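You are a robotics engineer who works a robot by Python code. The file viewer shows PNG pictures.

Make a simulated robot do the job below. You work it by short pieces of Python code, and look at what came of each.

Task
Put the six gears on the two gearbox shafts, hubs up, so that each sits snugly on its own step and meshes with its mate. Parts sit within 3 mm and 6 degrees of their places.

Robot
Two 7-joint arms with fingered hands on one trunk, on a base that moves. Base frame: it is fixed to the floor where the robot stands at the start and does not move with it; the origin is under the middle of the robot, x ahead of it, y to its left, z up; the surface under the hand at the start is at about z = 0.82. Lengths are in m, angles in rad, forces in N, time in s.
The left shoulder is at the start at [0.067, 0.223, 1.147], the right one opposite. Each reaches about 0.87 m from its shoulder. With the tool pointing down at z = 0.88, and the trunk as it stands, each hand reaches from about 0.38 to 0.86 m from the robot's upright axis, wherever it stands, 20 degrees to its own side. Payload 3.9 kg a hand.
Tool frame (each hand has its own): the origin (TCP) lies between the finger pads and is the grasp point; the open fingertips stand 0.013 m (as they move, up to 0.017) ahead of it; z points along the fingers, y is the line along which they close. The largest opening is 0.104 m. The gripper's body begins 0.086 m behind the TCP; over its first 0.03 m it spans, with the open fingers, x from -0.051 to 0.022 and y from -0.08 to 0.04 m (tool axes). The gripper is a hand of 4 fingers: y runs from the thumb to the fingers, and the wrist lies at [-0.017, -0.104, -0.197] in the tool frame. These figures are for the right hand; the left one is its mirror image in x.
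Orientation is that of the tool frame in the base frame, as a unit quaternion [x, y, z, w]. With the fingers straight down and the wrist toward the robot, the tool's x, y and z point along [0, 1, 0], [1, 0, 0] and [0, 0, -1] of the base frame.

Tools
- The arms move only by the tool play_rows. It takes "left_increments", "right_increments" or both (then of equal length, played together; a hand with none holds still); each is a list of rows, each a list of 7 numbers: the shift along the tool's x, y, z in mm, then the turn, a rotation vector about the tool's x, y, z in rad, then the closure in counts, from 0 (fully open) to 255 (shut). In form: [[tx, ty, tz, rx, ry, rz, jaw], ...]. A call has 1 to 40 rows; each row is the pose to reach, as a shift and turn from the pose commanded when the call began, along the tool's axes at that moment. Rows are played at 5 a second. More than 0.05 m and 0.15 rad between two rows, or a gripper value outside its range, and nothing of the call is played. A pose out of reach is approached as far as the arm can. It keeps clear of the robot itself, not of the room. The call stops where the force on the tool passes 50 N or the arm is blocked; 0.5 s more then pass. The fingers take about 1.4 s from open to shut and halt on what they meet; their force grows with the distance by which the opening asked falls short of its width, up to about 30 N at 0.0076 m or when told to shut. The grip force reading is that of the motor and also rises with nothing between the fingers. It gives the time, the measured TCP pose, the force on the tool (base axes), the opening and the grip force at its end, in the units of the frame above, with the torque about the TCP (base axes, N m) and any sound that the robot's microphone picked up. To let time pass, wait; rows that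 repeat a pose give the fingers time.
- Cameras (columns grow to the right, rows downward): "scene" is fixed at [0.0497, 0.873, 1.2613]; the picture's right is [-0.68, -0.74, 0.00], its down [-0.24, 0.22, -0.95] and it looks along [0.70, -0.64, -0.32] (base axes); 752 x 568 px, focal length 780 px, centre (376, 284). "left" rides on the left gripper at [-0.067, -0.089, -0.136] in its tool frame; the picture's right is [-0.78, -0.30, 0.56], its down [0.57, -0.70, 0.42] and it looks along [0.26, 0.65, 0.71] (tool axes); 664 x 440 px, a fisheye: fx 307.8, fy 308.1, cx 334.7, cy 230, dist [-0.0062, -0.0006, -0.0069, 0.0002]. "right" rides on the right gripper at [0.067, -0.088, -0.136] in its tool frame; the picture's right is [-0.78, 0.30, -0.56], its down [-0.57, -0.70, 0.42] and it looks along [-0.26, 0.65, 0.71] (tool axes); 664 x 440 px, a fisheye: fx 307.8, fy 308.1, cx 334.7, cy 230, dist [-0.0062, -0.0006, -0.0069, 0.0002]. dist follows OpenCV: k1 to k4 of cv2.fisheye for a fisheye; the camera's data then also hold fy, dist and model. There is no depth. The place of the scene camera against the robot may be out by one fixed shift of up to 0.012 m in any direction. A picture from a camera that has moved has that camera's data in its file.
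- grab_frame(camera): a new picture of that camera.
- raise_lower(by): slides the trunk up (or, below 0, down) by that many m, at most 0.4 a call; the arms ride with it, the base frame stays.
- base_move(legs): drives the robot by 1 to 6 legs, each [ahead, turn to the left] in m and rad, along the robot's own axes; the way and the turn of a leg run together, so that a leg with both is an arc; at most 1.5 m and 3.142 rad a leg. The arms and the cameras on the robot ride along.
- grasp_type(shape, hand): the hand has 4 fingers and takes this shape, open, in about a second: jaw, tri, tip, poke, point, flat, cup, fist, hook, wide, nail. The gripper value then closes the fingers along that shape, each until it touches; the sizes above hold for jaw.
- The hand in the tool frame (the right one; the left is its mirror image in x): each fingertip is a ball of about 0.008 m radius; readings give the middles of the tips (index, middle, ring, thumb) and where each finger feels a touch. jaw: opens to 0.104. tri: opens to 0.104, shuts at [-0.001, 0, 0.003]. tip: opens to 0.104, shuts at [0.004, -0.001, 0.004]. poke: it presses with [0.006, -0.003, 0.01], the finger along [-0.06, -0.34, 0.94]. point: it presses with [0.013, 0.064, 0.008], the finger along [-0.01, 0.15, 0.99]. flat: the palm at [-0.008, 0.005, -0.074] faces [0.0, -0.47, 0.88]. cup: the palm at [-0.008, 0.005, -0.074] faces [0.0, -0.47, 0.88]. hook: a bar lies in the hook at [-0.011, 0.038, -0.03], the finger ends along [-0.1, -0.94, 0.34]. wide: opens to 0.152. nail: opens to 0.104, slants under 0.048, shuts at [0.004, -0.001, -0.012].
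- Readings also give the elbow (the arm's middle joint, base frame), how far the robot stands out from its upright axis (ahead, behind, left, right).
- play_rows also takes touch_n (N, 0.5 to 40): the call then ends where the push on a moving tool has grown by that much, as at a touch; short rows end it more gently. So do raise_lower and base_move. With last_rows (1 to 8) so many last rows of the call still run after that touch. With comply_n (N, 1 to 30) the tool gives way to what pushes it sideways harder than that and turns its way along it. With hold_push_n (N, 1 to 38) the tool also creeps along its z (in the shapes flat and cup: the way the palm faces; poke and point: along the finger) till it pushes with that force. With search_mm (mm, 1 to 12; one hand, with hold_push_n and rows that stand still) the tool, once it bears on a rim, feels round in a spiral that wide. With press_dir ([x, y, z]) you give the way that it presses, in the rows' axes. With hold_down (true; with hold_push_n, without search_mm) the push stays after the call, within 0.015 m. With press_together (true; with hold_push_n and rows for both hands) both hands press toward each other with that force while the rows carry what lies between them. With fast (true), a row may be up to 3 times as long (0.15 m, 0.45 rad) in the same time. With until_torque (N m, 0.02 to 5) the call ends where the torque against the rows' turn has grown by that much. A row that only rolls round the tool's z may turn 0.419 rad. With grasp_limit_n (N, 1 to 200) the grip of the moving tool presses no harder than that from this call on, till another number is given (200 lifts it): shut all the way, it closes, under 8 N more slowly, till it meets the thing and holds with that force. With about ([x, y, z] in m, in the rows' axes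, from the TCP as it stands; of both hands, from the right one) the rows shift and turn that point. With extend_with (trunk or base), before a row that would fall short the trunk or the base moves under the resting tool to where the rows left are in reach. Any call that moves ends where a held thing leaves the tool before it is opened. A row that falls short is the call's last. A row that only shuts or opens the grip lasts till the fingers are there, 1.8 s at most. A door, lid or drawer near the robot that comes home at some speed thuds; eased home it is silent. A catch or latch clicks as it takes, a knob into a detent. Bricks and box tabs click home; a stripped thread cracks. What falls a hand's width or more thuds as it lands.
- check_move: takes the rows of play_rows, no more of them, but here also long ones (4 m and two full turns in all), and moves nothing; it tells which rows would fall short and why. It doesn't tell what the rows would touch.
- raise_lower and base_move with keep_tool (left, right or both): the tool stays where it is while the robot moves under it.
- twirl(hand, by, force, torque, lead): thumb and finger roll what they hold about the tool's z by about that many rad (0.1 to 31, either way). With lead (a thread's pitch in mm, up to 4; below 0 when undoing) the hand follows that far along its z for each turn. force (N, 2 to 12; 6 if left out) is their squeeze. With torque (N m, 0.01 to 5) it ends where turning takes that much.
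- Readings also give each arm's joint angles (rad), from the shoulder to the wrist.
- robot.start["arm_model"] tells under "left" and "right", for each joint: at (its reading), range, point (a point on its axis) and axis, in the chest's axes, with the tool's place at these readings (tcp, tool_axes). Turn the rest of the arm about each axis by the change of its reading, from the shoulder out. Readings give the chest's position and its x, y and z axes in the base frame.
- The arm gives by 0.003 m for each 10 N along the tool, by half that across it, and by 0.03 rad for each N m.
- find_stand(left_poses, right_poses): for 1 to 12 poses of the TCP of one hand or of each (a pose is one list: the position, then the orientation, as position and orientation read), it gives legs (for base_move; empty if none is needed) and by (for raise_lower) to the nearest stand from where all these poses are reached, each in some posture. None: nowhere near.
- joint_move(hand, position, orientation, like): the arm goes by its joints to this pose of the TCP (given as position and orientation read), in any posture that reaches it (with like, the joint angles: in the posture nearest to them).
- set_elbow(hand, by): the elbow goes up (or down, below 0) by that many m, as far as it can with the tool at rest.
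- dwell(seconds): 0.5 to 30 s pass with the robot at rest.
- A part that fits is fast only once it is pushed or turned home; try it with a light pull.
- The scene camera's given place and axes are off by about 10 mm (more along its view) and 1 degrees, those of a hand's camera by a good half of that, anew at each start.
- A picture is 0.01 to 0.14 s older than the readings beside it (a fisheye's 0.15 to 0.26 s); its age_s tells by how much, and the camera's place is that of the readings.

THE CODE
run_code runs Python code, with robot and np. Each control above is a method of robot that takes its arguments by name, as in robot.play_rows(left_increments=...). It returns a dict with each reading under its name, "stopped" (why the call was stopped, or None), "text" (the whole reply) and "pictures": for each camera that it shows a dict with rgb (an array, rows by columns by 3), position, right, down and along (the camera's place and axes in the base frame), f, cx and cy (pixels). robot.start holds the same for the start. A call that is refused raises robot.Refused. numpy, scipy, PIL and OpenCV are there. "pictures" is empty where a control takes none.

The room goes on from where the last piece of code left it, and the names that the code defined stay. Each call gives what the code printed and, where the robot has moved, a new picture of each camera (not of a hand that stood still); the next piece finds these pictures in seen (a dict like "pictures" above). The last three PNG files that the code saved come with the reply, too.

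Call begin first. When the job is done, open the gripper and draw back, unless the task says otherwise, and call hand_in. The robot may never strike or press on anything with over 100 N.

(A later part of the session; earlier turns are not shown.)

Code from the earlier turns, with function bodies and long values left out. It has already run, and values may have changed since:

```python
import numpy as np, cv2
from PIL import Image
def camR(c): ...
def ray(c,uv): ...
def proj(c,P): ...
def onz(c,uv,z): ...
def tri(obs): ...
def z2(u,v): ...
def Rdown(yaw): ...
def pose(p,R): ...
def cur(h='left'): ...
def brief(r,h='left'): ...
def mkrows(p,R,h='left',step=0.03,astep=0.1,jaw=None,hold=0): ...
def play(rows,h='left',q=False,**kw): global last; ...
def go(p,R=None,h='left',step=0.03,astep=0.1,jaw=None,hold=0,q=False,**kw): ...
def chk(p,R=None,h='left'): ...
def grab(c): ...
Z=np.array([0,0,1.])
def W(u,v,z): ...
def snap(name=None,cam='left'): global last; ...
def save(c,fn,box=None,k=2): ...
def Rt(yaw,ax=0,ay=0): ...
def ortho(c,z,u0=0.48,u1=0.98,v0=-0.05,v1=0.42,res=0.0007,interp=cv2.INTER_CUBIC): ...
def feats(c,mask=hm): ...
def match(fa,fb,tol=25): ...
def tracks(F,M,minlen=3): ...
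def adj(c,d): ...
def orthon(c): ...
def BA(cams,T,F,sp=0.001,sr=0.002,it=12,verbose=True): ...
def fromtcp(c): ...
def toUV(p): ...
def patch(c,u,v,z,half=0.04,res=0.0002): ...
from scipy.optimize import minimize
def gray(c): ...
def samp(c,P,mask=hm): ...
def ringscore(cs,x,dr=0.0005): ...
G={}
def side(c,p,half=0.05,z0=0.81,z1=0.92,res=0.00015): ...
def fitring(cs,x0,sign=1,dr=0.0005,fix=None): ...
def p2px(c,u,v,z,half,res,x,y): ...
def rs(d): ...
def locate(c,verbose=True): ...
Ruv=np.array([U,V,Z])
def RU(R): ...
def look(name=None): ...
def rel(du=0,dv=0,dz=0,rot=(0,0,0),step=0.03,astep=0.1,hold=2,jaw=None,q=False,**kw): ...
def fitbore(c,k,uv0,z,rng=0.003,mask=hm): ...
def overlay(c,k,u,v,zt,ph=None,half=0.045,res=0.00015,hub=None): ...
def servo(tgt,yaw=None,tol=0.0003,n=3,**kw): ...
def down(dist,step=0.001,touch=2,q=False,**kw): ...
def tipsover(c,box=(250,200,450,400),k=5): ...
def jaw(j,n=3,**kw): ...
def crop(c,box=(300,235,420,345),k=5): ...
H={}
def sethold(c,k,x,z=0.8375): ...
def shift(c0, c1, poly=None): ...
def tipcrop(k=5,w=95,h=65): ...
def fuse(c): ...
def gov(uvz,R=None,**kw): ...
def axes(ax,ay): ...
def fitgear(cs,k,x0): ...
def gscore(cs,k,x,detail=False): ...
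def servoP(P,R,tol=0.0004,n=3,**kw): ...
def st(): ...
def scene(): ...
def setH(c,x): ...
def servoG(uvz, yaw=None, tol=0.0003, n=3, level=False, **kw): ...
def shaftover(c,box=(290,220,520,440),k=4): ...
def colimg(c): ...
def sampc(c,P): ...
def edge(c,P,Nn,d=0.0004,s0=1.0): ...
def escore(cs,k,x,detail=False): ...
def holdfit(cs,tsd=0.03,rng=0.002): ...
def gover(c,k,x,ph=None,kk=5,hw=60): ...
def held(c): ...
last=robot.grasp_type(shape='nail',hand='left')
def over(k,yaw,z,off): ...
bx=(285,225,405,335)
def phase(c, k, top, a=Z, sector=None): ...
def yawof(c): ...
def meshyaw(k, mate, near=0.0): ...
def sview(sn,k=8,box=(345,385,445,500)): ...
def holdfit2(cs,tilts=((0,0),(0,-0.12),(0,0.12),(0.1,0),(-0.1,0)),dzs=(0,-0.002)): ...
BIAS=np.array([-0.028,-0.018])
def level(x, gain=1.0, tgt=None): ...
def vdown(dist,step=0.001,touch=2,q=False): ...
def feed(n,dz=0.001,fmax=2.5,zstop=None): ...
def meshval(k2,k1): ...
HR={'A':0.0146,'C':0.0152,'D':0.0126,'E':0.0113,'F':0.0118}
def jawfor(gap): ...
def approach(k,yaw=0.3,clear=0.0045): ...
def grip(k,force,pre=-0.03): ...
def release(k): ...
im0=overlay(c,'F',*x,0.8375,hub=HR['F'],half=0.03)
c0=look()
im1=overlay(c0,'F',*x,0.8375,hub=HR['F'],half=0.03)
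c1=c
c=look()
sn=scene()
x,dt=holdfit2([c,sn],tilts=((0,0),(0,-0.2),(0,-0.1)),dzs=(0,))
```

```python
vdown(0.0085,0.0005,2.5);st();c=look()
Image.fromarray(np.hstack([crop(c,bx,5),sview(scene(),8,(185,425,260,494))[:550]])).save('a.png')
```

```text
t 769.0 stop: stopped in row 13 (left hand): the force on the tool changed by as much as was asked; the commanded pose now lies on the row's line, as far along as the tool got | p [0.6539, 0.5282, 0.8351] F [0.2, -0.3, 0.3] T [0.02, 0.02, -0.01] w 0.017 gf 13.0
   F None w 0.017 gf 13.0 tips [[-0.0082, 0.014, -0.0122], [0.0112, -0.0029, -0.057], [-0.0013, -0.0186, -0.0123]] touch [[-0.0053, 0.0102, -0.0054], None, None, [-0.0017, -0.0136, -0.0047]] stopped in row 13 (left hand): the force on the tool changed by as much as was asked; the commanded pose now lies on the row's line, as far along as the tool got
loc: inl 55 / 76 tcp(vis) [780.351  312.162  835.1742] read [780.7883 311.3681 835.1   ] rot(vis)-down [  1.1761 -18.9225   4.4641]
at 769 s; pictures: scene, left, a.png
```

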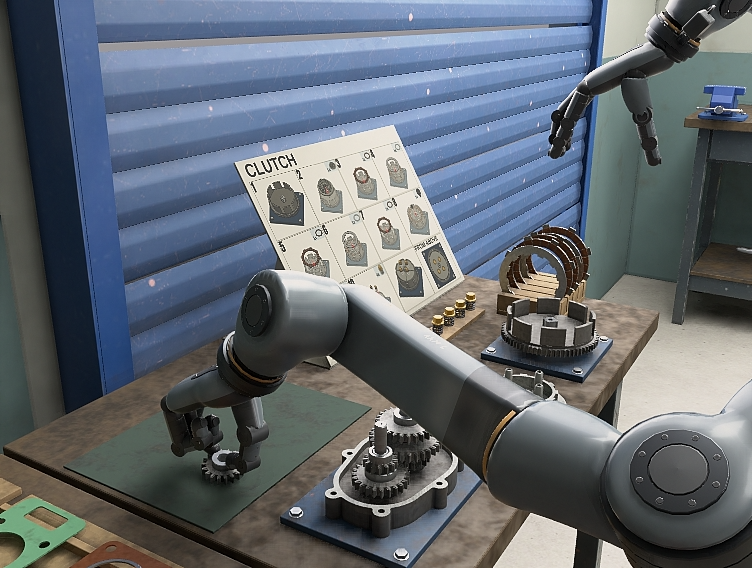

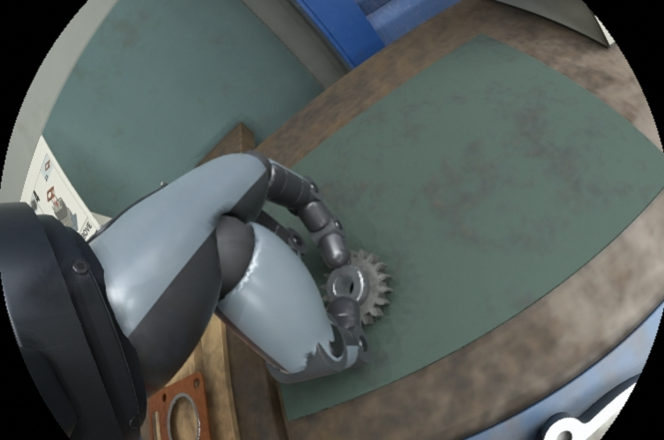

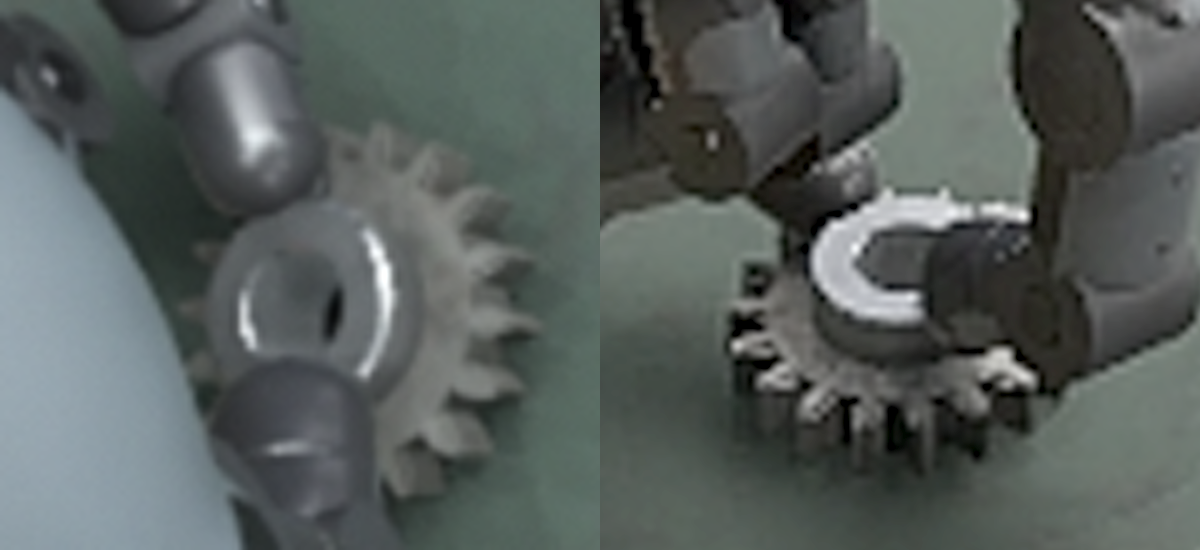

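```python
vdown(0.0015,0.0005,3);st()
jaw(jawfor(2*HR['F']+0.008),n=4);H.clear()
rel(0,0,0.02,step=0.003,hold=2,q=True)
c=look()
x,s_=fitbore(c,'F',(0.7800,0.3070),0.8375,0.0014);print(x,s_)
sn=scene()
xx,dt=fitgear([c,sn],'F',[x[0],x[1],0.8375,0,0]);print(xx,dt)
Image.fromarray(np.hstack([gover(c,'F',np.r_[x,0.8375,0,0]),gover(c,'F',xx)])).save('a.png')
```

```text
t 769.7 stop: None | p [0.6537, 0.5285, 0.835] F [1.1, 0.1, 1.3] T [0.01, 0.04, -0.01] w 0.0169 gf 13.5
   F None w 0.0169 gf 13.5 tips [[-0.0082, 0.014, -0.0122], [0.0112, -0.0029, -0.057], [-0.0013, -0.0186, -0.0123]] touch [[-0.005, 0.0092, -0.0046], None, None, [-0.002, -0.014, -0.0047]] None
t 771.5 stop: None | p [0.6528, 0.5288, 0.8337] F [0.8, 0.8, -0.5] T [0.01, 0.01, 0.02] w 0.0313 gf 0.0
  tips [[-0.0092, 0.0235, -0.0115], [0.0106, -0.0026, -0.0461], [0.0303, -0.0074, -0.0543], [-0.0008, -0.025, -0.0136]] touch None mF [0.52, -0.26, 0.17]
loc: inl 65 / 85 tcp(vis) [780.0318 312.3239 853.1386] read [780.3924 312.1186 853.3   ] rot(vis)-down [  0.9741 -20.8698   5.0253]
[0.7794 0.3059] 0.14865205115491287
[ 0.7801  0.3063  0.8365  0.0026 -0.002 ] (np.float64(0.4539694717124152), np.float64(0.25680259553647383), np.float64(-0.04955649304887163))
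at 773 s; pictures: scene, left, a.png
```

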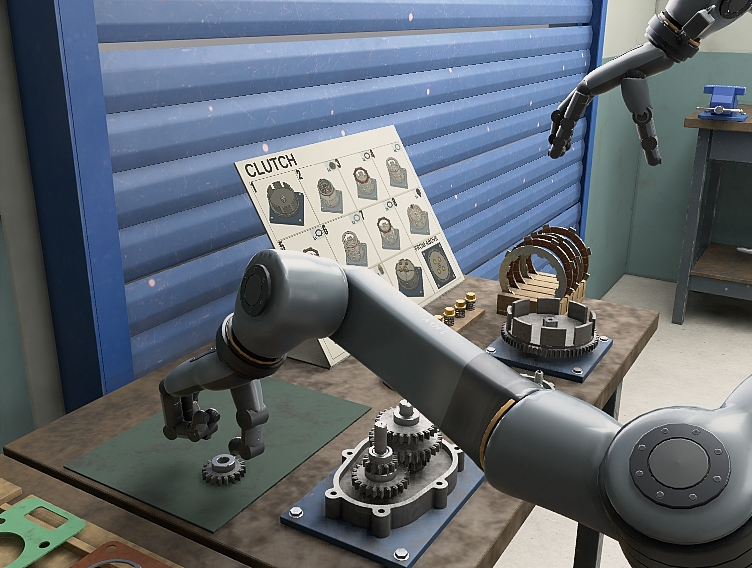

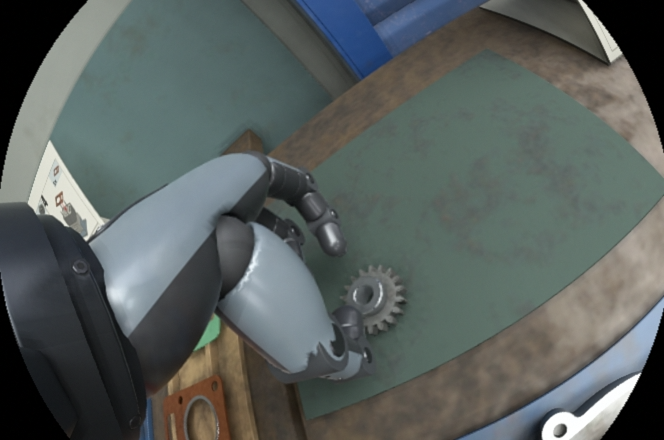

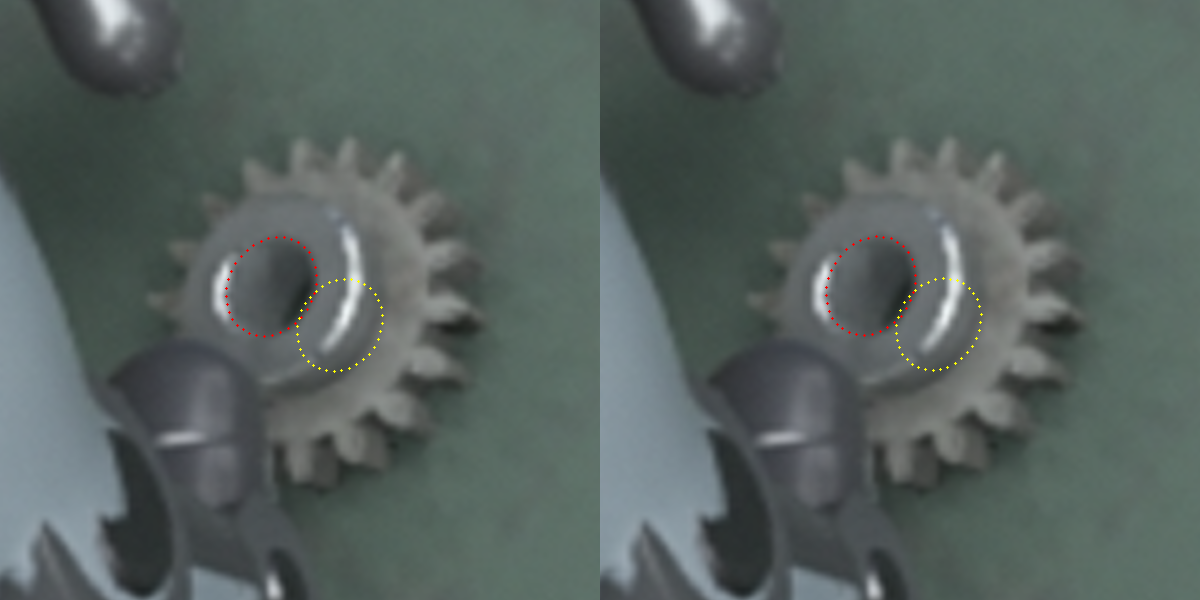

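```python
G['F'][:2]=x
k='F';off=np.array([-0.0048,-0.0012,0])
c=look()
p0,R0=cur();ax=Ruv@R0[:,0]
e=toUV(W(*x,0)-c['vp']-c['vR']@off)[0];print(e*1000)
rel(e[0],e[1],0.840-c['vp'][2],rot=ax*(-0.028),jaw=jawfor(2*HR['F']+0.0045),hold=3,step=0.003,q=True)
c=look();x,s_=fitbore(c,k,G[k],0.8375,0.0014);e=toUV(W(*x,0)-c['vp']-c['vR']@off)[0];print('err',e[:2]*1000,s_,x)
rel(e[0],e[1],0,hold=3,step=0.003,q=True)
vdown(0.006,0.0015,2,q=True)
if not last['stopped']: vdown(0.009,0.0005,1.5)
c=look();st()
Image.fromarray(np.hstack([crop(c,bx,5),sview(scene(),8,(185,425,260,494))[:550]])).save('a.png')
```

```text
loc: inl 61 / 82 tcp(vis) [780.0532 312.2888 853.1674] read [780.3924 312.1186 853.3   ] rot(vis)-down [  1.3038 -20.6945   4.8136]
[   0.5539   -1.5573 -853.1366]
loc: inl 42 / 63 tcp(vis) [781.0644 310.4222 840.1475] read [782.0302 310.9839 840.2   ] rot(vis)-down [ -1.4993 -51.1306   4.0336]
err [-0.4132  0.1767] 0.07665912643362101 [0.7795 0.3058]
t 780.7 stop: stopped in row 15 (left hand): the force on the tool changed by as much as was asked; the commanded pose now lies on the row's line, as far along as the tool got | p [0.6536, 0.5263, 0.8284] F [-0.2, -0.4, 2.0] T [-0.02, 0.0, -0.01] w 0.0287 gf 0.0
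loc: inl 33 / 47 tcp(vis) [780.1093 310.5337 828.246 ] read [779.9402 309.6416 828.4   ] rot(vis)-down [ -1.6013 -52.0125   4.2208]
   F None w 0.0287 gf 0.0 tips [[-0.0089, 0.0213, -0.0125], [0.0106, -0.0026, -0.0461], [-0.0015, -0.0218, -0.0127]] touch [None, None, None, [-0.0066, -0.0187, -0.004]] stopped in row 15 (left hand): the force on the tool changed by as much as was asked; the commanded pose now lies on the row's line, as far along as the tool got
at 781 s; pictures: scene, left, a.png
```

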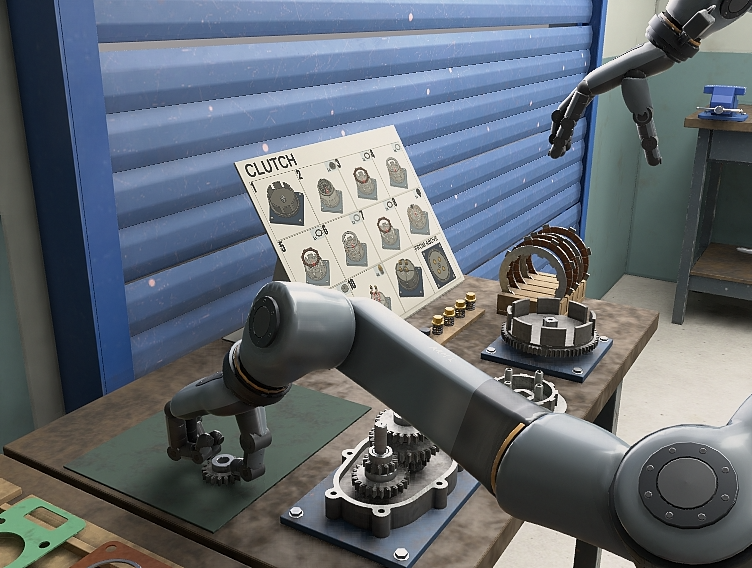

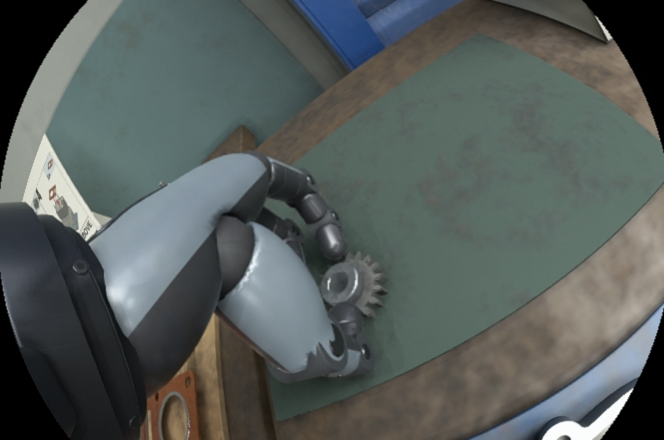

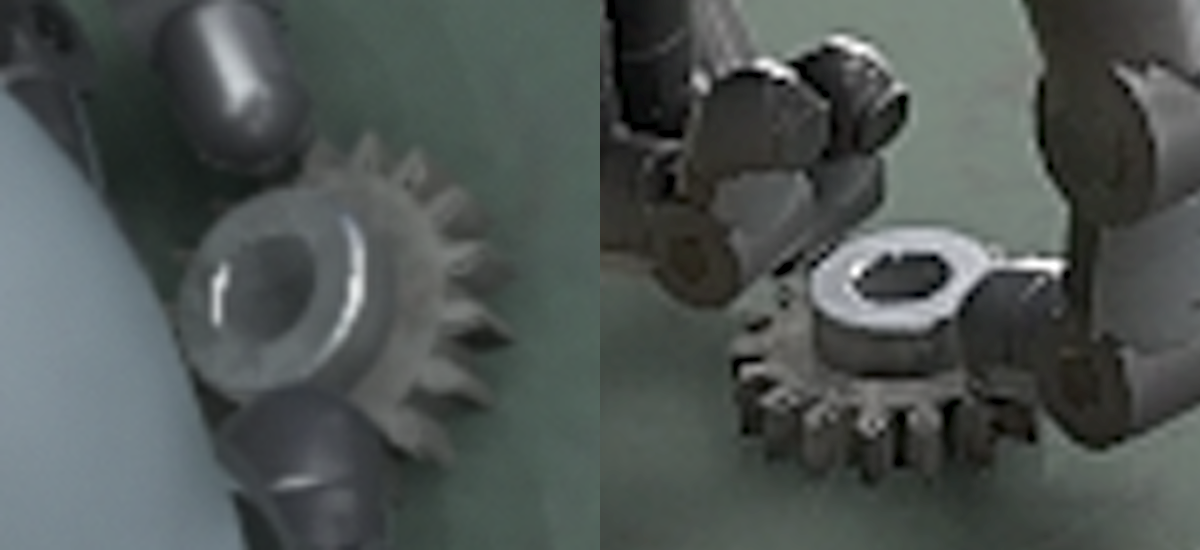

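```python
jaw(255,n=7,grasp_limit_n=13);c0=look();st()
x,s_=fitbore(c0,k,G[k],0.8375,0.0014);print(x,s_);H.clear();H['k']=k;setH(c0,np.r_[x,0.8375,0,0])
H['ph']=phase(c0,'F',W(*x,0.8375),Z,(-1.6,0.9))[0]-yawof(c0);print(H['ph'])
ims=[gover(c0,'F',np.r_[x,0.8375,0,0],kk=4,hw=55)]
for i in range(3):
    rel(0,0,0.002,step=0.0007,hold=3,q=True);st();c=locate(snap(),False);print('    z',round(c['vp'][2]*1000,1),shift(H['ref'],c))
    ims.append(crop(c,bx,4))
Image.fromarray(np.hstack(ims)).save('a.png')
```

```text
t 782.8 stop: None | p [0.6536, 0.5262, 0.8285] F [-0.2, -0.1, 1.8] T [-0.02, 0.0, 0.02] w 0.0183 gf 12.8
  tips [[-0.0088, 0.0156, -0.0122], [0.0109, -0.0031, -0.0569], [0.0307, -0.0039, -0.0637], [0.0004, -0.0188, -0.0133]] touch [[-0.0055, 0.01, -0.0081], None, None, [-0.0015, -0.0132, -0.011]] mF [0.0, -0.03, 1.46]
loc: inl 38 / 55 tcp(vis) [780.0167 310.4391 828.8711] read [779.9107 309.5461 828.5   ] rot(vis)-down [ -1.0062 -52.4614   4.6104]
   F [0.0, -0.03, 1.46] w 0.0183 gf 12.8 tips [[-0.0088, 0.0156, -0.0122], [0.0109, -0.0031, -0.0569], [0.0004, -0.0188, -0.0133]] touch [[-0.0055, 0.01, -0.0081], None, None, [-0.0015, -0.0132, -0.011]] None
[0.7794 0.306 ] 0.05764339892754999
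in hand [-4.4286 -0.1862 -8.6456] [  -1.1267   52.4349 -998.6237]
-0.08779371542294777
   F [0.06, 0.08, -0.81] w 0.0181 gf 13.1 tips [[-0.0088, 0.0156, -0.0122], [0.0109, -0.0031, -0.0569], [0.0004, -0.0188, -0.0133]] touch [[-0.0051, 0.0101, -0.0082], None, None, [-0.0012, -0.013, -0.0108]] None
    z 829.2 (array([-0.08,  0.13]), np.float64(0.98))
   F [-0.28, 0.07, -0.73] w 0.0181 gf 13.6 tips [[-0.0088, 0.0156, -0.0122], [0.0109, -0.0031, -0.0569], [0.0004, -0.0188, -0.0133]] touch [[-0.0047, 0.01, -0.008], None, None, [-0.001, -0.0137, -0.01]] None
    z 831.3 (array([-0.06,  0.07]), np.float64(0.98))
   F [-0.27, 0.22, -1.16] w 0.0176 gf 12.6 tips [[-0.0088, 0.0156, -0.0122], [0.0114, -0.0026, -0.0587], [-0.0009, -0.019, -0.0125]] touch [[-0.004, 0.0101, -0.0062], None, None, [-0.0011, -0.0131, -0.0086]] None
    z 833.2 (array([1.23, 0.41]), np.float64(0.88))
at 787 s; pictures: scene, left, a.png
```

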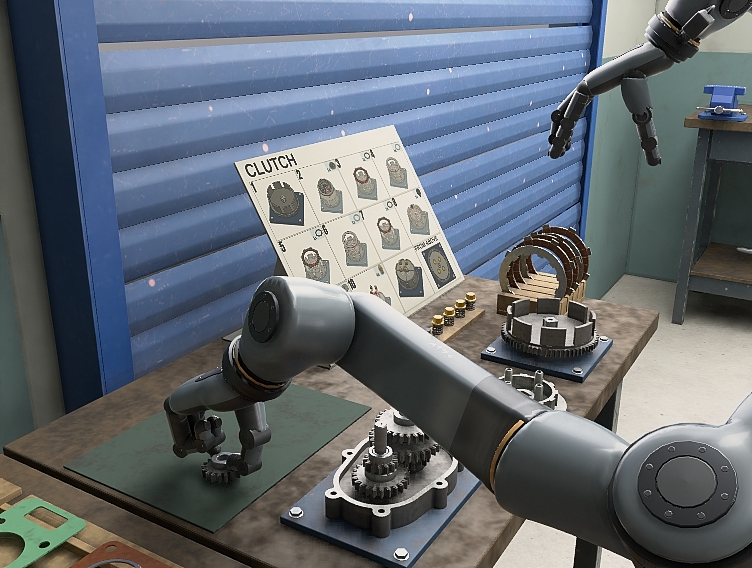

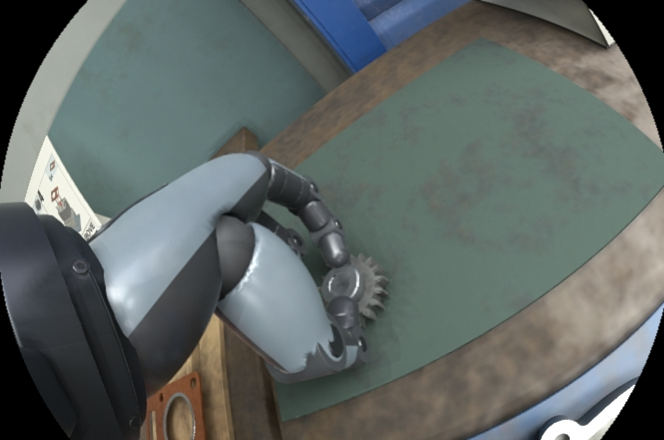

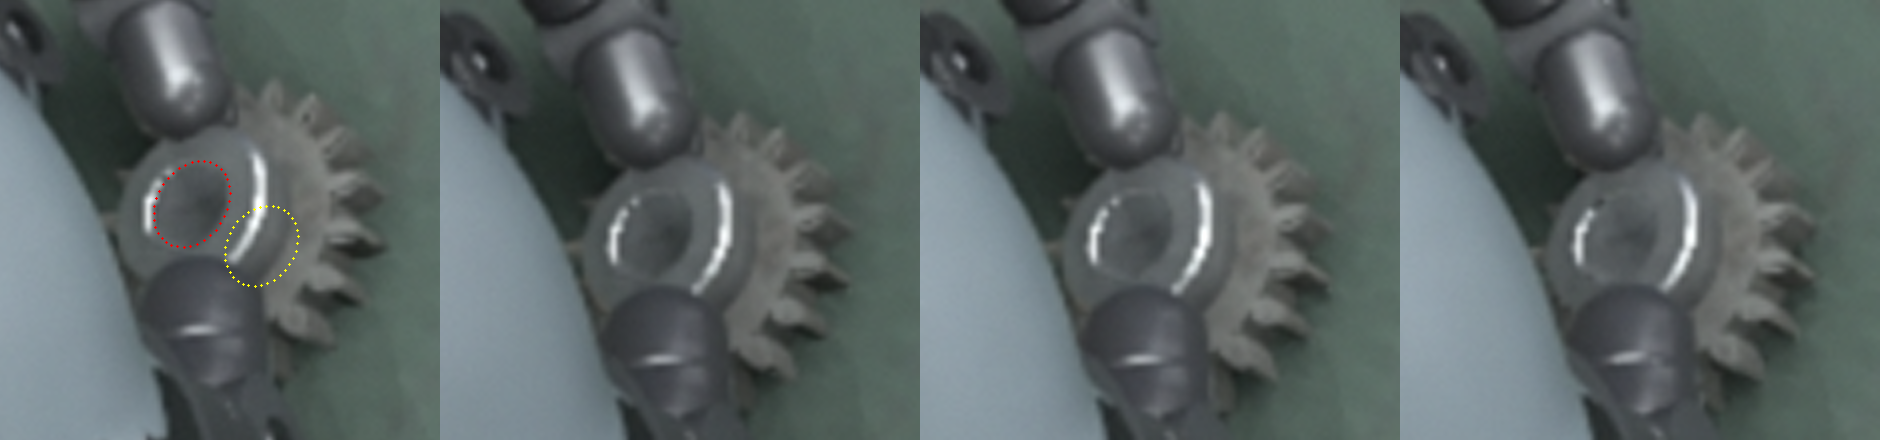

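```python
ims=[]
for i in range(4):
    rel(0,0,0.001,step=0.0007,hold=10,q=True);st();c=locate(snap(),False);print('    z',round(c['vp'][2]*1000,1),shift(H['ref'],c))
    ims.append(crop(c,bx,4))
sn=scene()
Image.fromarray(np.hstack(ims+[sview(sn,7,(185,425,260,494))[:440]])).save('a.png')
```

```text
F [-0.3, -0.09, -0.84] w 0.0171 gf 12.8 tips [[-0.0074, 0.0132, -0.0122], [0.0114, -0.0026, -0.0587], [-0.0009, -0.019, -0.0125]] touch [[-0.0043, 0.0099, -0.0066], None, None, [-0.0011, -0.0132, -0.0085]] None
    z 834.0 (array([2.56, 0.61]), np.float64(0.72))
   F [-0.05, 0.04, -0.83] w 0.0171 gf 12.9 tips [[-0.0074, 0.0132, -0.0122], [0.0114, -0.0026, -0.0587], [-0.0009, -0.019, -0.0125]] touch [[-0.0045, 0.0099, -0.006], None, None, [-0.0009, -0.0125, -0.008]] None
    z 835.3 (array([2.59, 0.56]), np.float64(0.73))
   F [-0.03, 0.01, -0.99] w 0.0171 gf 13.5 tips [[-0.0074, 0.0132, -0.0122], [0.0114, -0.0026, -0.0587], [0.0001, -0.0189, -0.013]] touch [[-0.0043, 0.0103, -0.0047], None, None, [-0.0009, -0.0129, -0.0077]] None
    z 836.7 (array([1.96, 0.88]), np.float64(0.76))
   F [0.14, 0.05, -0.98] w 0.0171 gf 12.9 tips [[-0.0074, 0.0132, -0.0122], [0.0114, -0.0026, -0.0587], [0.0001, -0.0189, -0.013]] touch [[-0.0042, 0.01, -0.0057], None, None, [-0.0002, -0.013, -0.0073]] None
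    z 836.7 (array([1.97, 0.87]), np.float64(0.76))
at 797 s; pictures: scene, left
```

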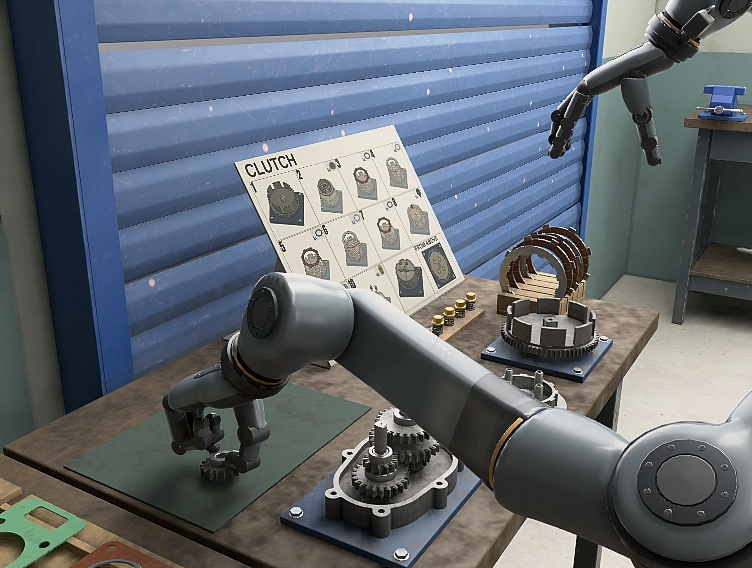

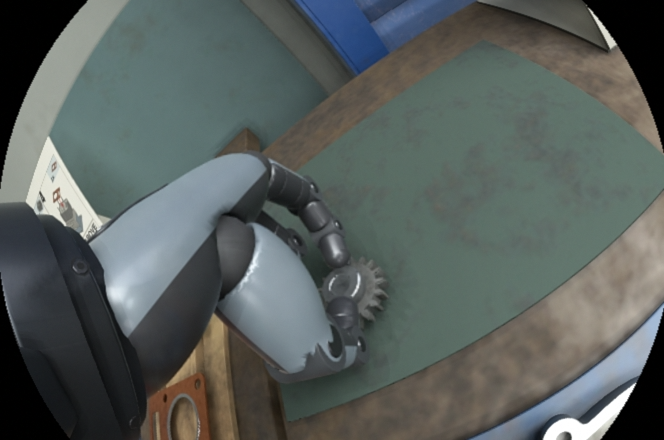

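```python
c=look();sn=scene();st()
def hf(cs,tilts,dzs=(0,-0.002),dus=((0,0),)):
    c=cs[0];t,b,a=held(c);k=H['k'];res=[];sc_=np.array([1000,1000,1000,40,40])
    f=lambda x:escore(cs,k,x)+2.0*gscore(cs,k,x,True)[1]
    for t0 in tilts:
      for dz in dzs:
        for du in dus:
            x0=np.array([t[0]+du[0],t[1]+du[1],t[2]+dz,-a[1]+t0[0],a[0]+t0[1]])*sc_
            o=minimize(lambda x:-f(x/sc_),x0,method='Nelder-Mead',options=dict(initial_simplex=np.vstack([x0,x0+np.eye(5)*0.8]),xatol=0.03,fatol=1e-3))
            res.append((-o.fun,o.x/sc_))
    res.sort(key=lambda r:-r[0])
    for r_ in res[:6]: print('  ',round(r_[0],3),(r_[1]*1000).round(1))
    return res
print(held(c))
res=hf([c,sn],((0,0),(0,0.12),(0,-0.1),(0.1,0.1),(-0.1,0.1)))
x=res[0][1]
Image.fromarray(np.hstack([gover(c,'F',x),gover(sn,'F',x,kk=10,hw=30)])).save('f1.png')
```

```text
loc: inl 37 / 54 tcp(vis) [780.583  311.6316 836.5555] read [779.8192 312.2959 837.3   ] rot(vis)-down [ -1.9594 -52.046    4.2983]
   F [0.14, 0.05, -0.98] w 0.0171 gf 12.9 tips [[-0.0074, 0.0132, -0.0122], [0.0114, -0.0026, -0.0587], [0.0001, -0.0189, -0.013]] touch [[-0.0042, 0.01, -0.0057], None, None, [-0.0002, -0.013, -0.0073]] None
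(array([0.78  , 0.3072, 0.8452]), array([0.78  , 0.3072, 0.8282]), array([0.0004, 0.0009, 1.    ]))
   1.217 [780.4 307.6 842.7  33.3 114.2]
   1.21 [780.5 307.5 842.5  45.2 112.5]
   1.12 [780.  308.1 843.1  26.3  32.7]
   1.112 [780.2 307.8 842.8  30.9  32.2]
   1.031 [780.8 307.1 842.3 -51.7  97.6]
   1.023 [780.7 307.1 842.4 -64.   92.5]
at 797 s; pictures: f1.png
```

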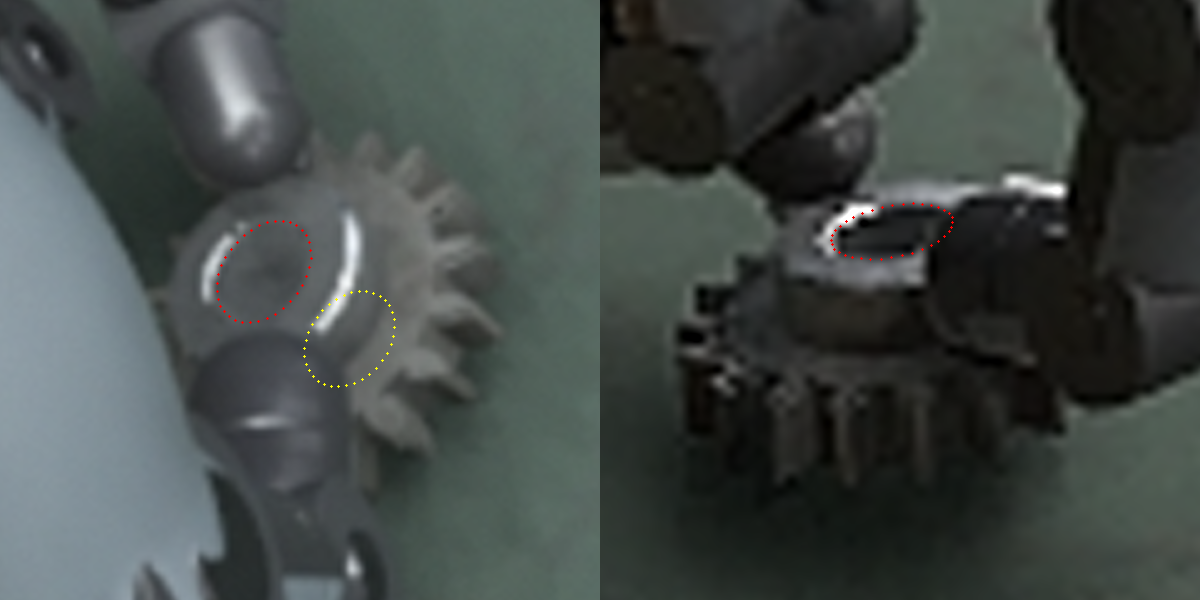

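```python
setH(c,np.r_[x[:3],x[3:]-BIAS])
rel(0,0,0.002,step=0.001,hold=1,q=True)
c=look();H['ref']=c
level(x)
c1=look();print(shift(H['ref'],c1))
for i in range(3):
    rel(-0.012,0,0.004,step=0.006,hold=1,q=True);rel(0.012,0,-0.004,step=0.006,hold=8,q=True);st();c=locate(snap(),False);print('    z',round(c['vp'][2]*1000,1),shift(c1,c))
c=look();sn=scene()
res=hf([c,sn],((0,0),(0,0.06),(0,-0.06),(0.06,0),(-0.06,0)),dzs=(0,))
x=res[0][1]
Image.fromarray(np.hstack([gover(c,'F',x),gover(sn,'F',x,kk=10,hw=30)])).save('f2.png')
```

```text
in hand [-4.0372  0.1394 -6.0908] [ -63.7387  182.7305 -981.0948]
loc: inl 50 / 73 tcp(vis) [780.7332 310.7918 839.7003] read [780.1402 310.6265 839.8   ] rot(vis)-down [ -0.6115 -50.9406   4.9181]
   F [0.5, 0.03, -0.9] w 0.0171 gf 13.2 tips [[-0.0074, 0.0132, -0.0122], [0.0114, -0.0026, -0.0587], [0.0001, -0.0189, -0.013]] touch [[-0.0037, 0.0099, -0.0049], None, None, [-0.0004, -0.0128, -0.0071]] None
loc: inl 46 / 69 tcp(vis) [779.9073 311.374  839.0413] read [779.7148 311.2815 838.6   ] rot(vis)-down [ -60.2581 -184.0656    5.623 ]
(array([-0.09,  0.13]), np.float64(0.96))
   F [-0.05, 0.09, -0.99] w 0.0171 gf 12.8 tips [[-0.0074, 0.0132, -0.0122], [0.0114, -0.0026, -0.0587], [0.0001, -0.0189, -0.013]] touch [[-0.0045, 0.0103, -0.0059], None, None, [-0.0013, -0.0128, -0.0066]] None
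    z 839.8 (array([-0.03,  0.02]), np.float64(0.99))
   F [-0.04, 0.11, -0.93] w 0.0171 gf 13.1 tips [[-0.0074, 0.0132, -0.0122], [0.0114, -0.0026, -0.0587], [-0.0017, -0.0188, -0.0134]] touch [[-0.0043, 0.0099, -0.0054], None, None, [-0.0002, -0.0139, -0.0071]] None
    z 839.1 (array([ 0.56, -0.37]), np.float64(0.93))
   F [-0.05, -0.18, -0.8] w 0.0171 gf 13.5 tips [[-0.0074, 0.0132, -0.0122], [0.0114, -0.0026, -0.0587], [-0.0017, -0.0188, -0.0134]] touch [[-0.0036, 0.0098, -0.0064], None, None, [-0.0014, -0.0129, -0.006]] None
    z 839.5 (array([ 0.58, -0.37]), np.float64(0.93))
loc: inl 53 / 71 tcp(vis) [779.818  311.4398 839.4919] read [780.5155 310.8244 839.3   ] rot(vis)-down [ -59.4335 -183.7055    5.9551]
   1.452 [778.9 307.5 845.5 -80.4 -39.5]
   1.452 [779.  307.5 845.4 -79.7 -45.6]
   1.39 [779.1 307.5 845.3   9.4  -4.3]
   1.388 [779.1 307.5 845.4   3.   -2.4]
   1.319 [779.  307.8 845.3  80.2  -7.3]
at 810 s; pictures: scene, left, f2.png
```

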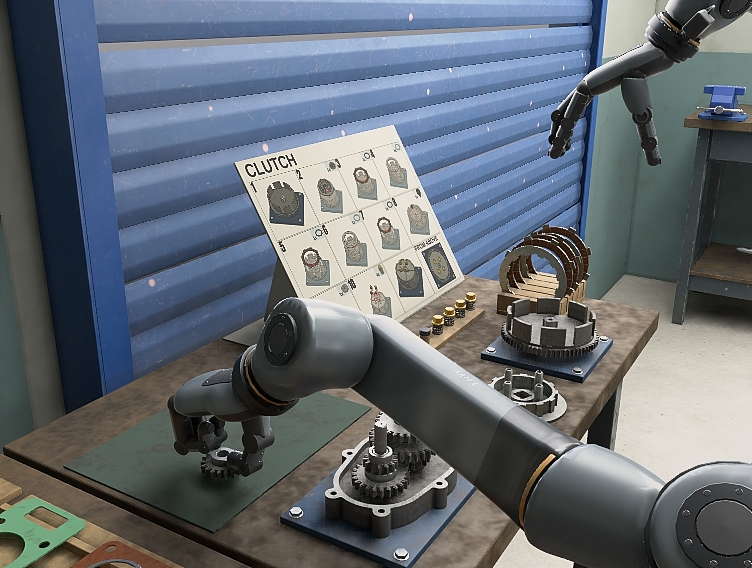

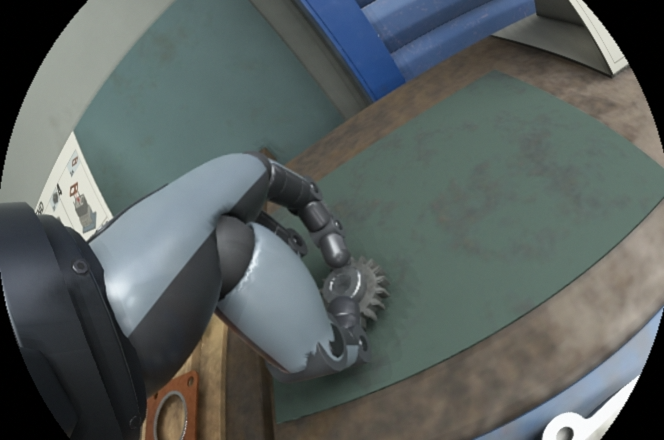

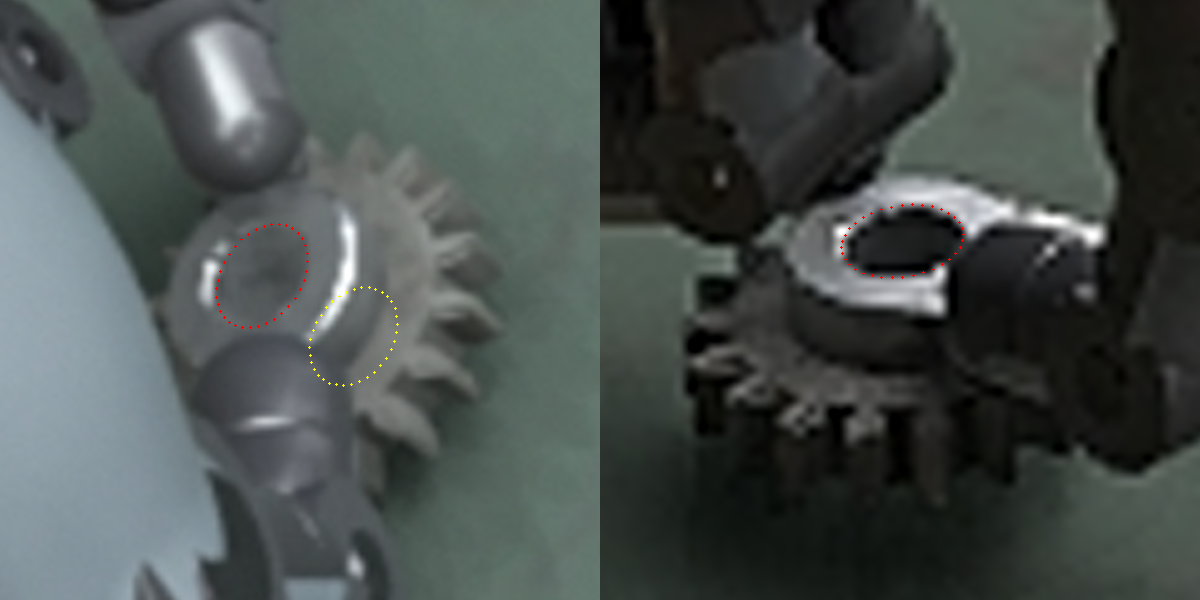

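```python
H['p']=c['vR'].T@(W(*x[:3])-c['vp'])
c1=c
vdown(0.005,0.001,2,q=True)
for i in range(8):
    rel(0,0,-0.001,step=0.0005,hold=4,q=True);st();c=locate(snap(),False);print('    z',round(c['vp'][2]*1000,1),shift(c1,c))
    if last['left_mean force'][2]>3:break
c2=look();sn2=scene()
xm,s_=fitbore(c2,'F',x[:2],0.8375,0.0014);print(xm,s_)
Image.fromarray(np.hstack([gover(c2,'F',np.r_[xm,0.8375,0,0]),gover(sn2,'F',np.r_[xm,0.8375,0,0],kk=10,hw=30)])).save('f3.png')
```

```text
F [0.24, 0.41, -0.76] w 0.0171 gf 13.3 tips [[-0.0074, 0.0132, -0.0122], [0.0114, -0.0026, -0.0587], [0.0001, -0.0188, -0.0133]] touch [[-0.0046, 0.0099, -0.0047], None, None, [-0.0011, -0.0135, -0.0079]] None
    z 833.4 (array([-0.63,  0.47]), np.float64(0.94))
   F [0.22, -0.29, -1.0] w 0.0171 gf 12.8 tips [[-0.0074, 0.0132, -0.0122], [0.0114, -0.0026, -0.0587], [0.0001, -0.0188, -0.0133]] touch [[-0.0033, 0.0096, -0.0054], None, None, [-0.0011, -0.0135, -0.007]] None
    z 832.8 (array([-0.62,  0.44]), np.float64(0.94))
   F [-0.03, 0.13, -0.59] w 0.0171 gf 13.8 tips [[-0.0074, 0.0132, -0.0122], [0.0114, -0.0026, -0.0587], [0.0001, -0.0188, -0.0133]] touch [[-0.0044, 0.01, -0.0049], None, None, [-0.0005, -0.0133, -0.0072]] None
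    z 831.6 (array([-0.69,  0.44]), np.float64(0.93))
   F [-0.38, 0.09, -0.19] w 0.0171 gf 13.1 tips [[-0.0074, 0.0132, -0.0122], [0.0114, -0.0026, -0.0587], [0.0001, -0.0188, -0.0133]] touch [[-0.004, 0.0093, -0.005], None, None, [-0.0016, -0.0129, -0.0069]] None
    z 831.7 (array([-0.87,  0.43]), np.float64(0.94))
   F [0.22, 0.25, 1.32] w 0.0172 gf 13.4 tips [[-0.0087, 0.0148, -0.0115], [0.0114, -0.0026, -0.0587], [0.0001, -0.0188, -0.0133]] touch [[-0.0039, 0.0102, -0.005], None, None, [-0.0013, -0.0134, -0.0063]] None
    z 831.3 (array([-1.1 , -0.22]), np.float64(0.9))
   F [0.32, 0.42, 2.1] w 0.0172 gf 13.2 tips [[-0.0099, 0.0148, -0.0109], [0.0114, -0.0026, -0.0587], [0.0, -0.0175, -0.0125]] touch [[-0.0041, 0.0109, -0.0056], None, None, [-0.0024, -0.0138, -0.0066]] None
    z 830.6 (array([-1.47, -0.75]), np.float64(0.85))
   F [0.62, 1.06, 3.94] w 0.0178 gf 12.9 tips [[-0.0099, 0.0148, -0.0109], [0.0114, -0.0026, -0.0587], [0.0, -0.0175, -0.0125]] touch [[-0.0038, 0.0113, -0.0046], None, None, [-0.0022, -0.0134, -0.006]] None
    z 830.5 (array([-1.33, -1.05]), np.float64(0.85))
loc: inl 31 / 50 tcp(vis) [779.4543 311.5812 830.5442] read [780.1491 311.6705 831.1   ] rot(vis)-down [ -60.009  -183.031     5.3534]
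[0.7791 0.3076] 0.04990566604354989
at 822 s; pictures: scene, left, f3.png
```

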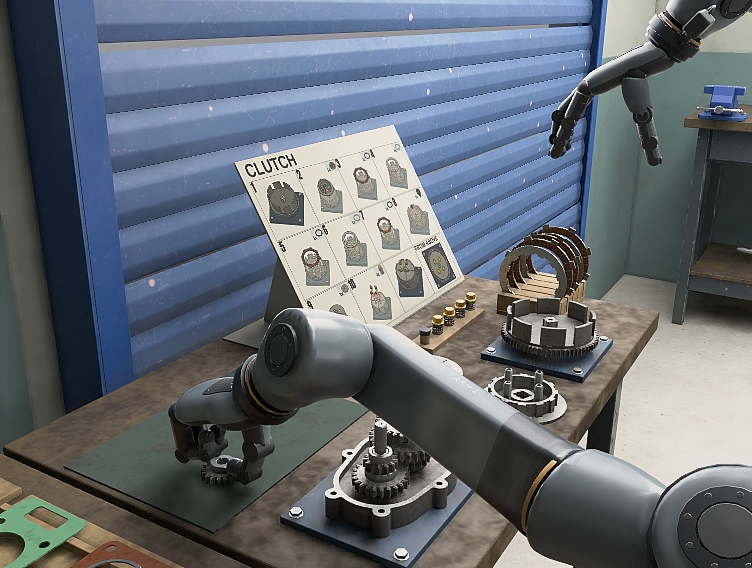

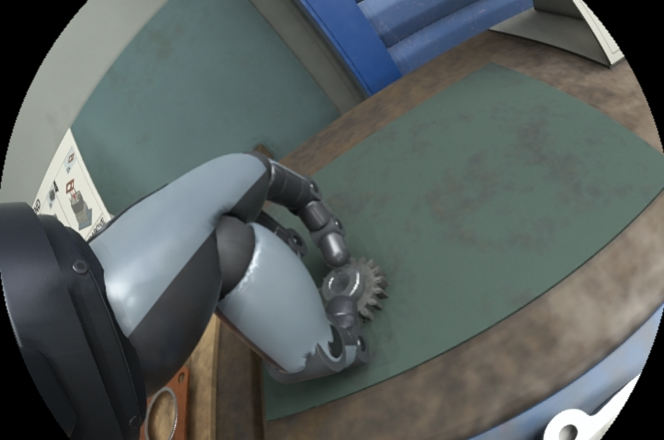

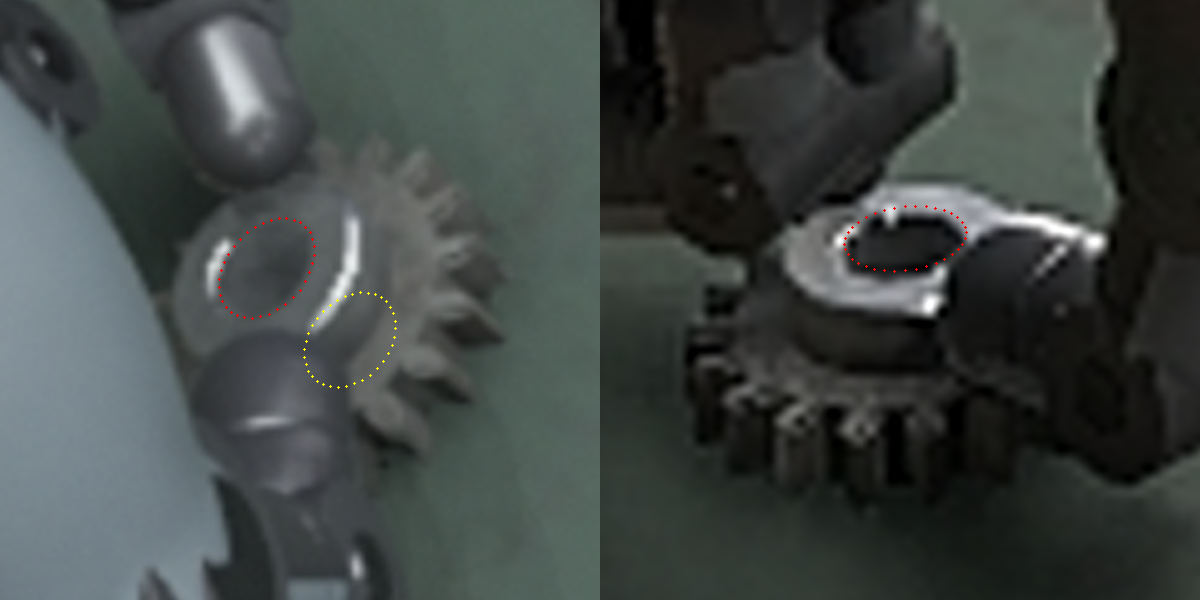

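```python
setH(c2,np.r_[xm,0.837,0,0])
res=hf([c2,sn2],((0,0),(0,0.04),(0,-0.04),(0.05,0),(-0.05,0)),dzs=(0,));xref=res[0][1]
ph_=phase(c2,'F',W(*xm,0.8375),Z,(-1.6,0.9));print(ph_, ph_[0]-yawof(c2), H['ph'])
ims=[crop(c2,bx,4)]
for i in range(3):
    rel(0,0,0.003,step=0.001,hold=5,q=True);st();c=locate(snap(),False);print('    z',round(c['vp'][2]*1000,1),shift(c2,c));ims.append(crop(c,bx,4))
c=look();sn=scene()
res=hf([c,sn],((0,0),(0,0.04),(0,-0.04),(0.05,0),(-0.05,0)),dzs=(0,));x=res[0][1]
Image.fromarray(np.hstack(ims)).save('f4.png')
Image.fromarray(np.hstack([gover(c,'F',x),gover(sn,'F',x,kk=10,hw=30)])).save('f5.png')
```

```text
in hand [-4.3751  0.7707 -6.1667] [ -60.1267  181.7403 -981.5066]
   1.388 [779.4 307.9 836.9 -48.2  14.5]
   1.383 [779.3 308.1 837.1 -18.   19.1]
   1.382 [779.4 308.  836.9  -3.9  24.7]
   1.382 [779.3 308.1 837.  -13.8  17.6]
   1.382 [779.3 308.1 837.1 -12.8  19.1]
(np.float64(-0.06657208062551877), np.float64(0.09526504299525695)) -0.07755019402208752 -0.08779371542294777
   F [-0.44, 1.08, 1.23] w 0.0177 gf 12.8 tips [[-0.009, 0.0151, -0.0119], [0.0114, -0.0026, -0.0587], [-0.0006, -0.0186, -0.0126]] touch [[-0.0038, 0.0113, -0.0045], None, None, [-0.0011, -0.0125, -0.0063]] None
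    z 830.5 (array([0.38, 0.18]), np.float64(0.94))
   F [-0.39, 0.01, -0.93] w 0.0173 gf 13.0 tips [[-0.0088, 0.0139, -0.0115], [0.0114, -0.0026, -0.0587], [-0.001, -0.0185, -0.0136]] touch [[-0.0043, 0.01, -0.0042], None, None, [-0.0008, -0.0134, -0.0082]] None
    z 833.1 (array([1.35, 0.45]), np.float64(0.85))
   F [-0.13, -0.15, -0.69] w 0.0173 gf 13.2 tips [[-0.0079, 0.0138, -0.0124], [0.0114, -0.0026, -0.0587], [-0.001, -0.0185, -0.0136]] touch [[-0.0038, 0.0104, -0.0059], None, None, [-0.0011, -0.0131, -0.0085]] None
    z 836.2 (array([1.29, 0.76]), np.float64(0.86))
loc: inl 46 / 72 tcp(vis) [779.7183 311.3066 836.287 ] read [779.8783 312.487  835.4   ] rot(vis)-down [ -59.1428 -183.938     6.5336]
   1.463 [ 778.6  307.5  842.1  -73.8 -112.1]
   1.444 [ 778.9  307.3  841.8  -79.3 -118.8]
   1.44 [778.9 307.4 842.1 -81.8 -68.2]
   1.423 [779.  307.5 842.  -92.8 -59.8]
   1.256 [778.8 307.5 842.6  32.2   1.5]
at 827 s; pictures: scene, left, f4.png, f5.png
```

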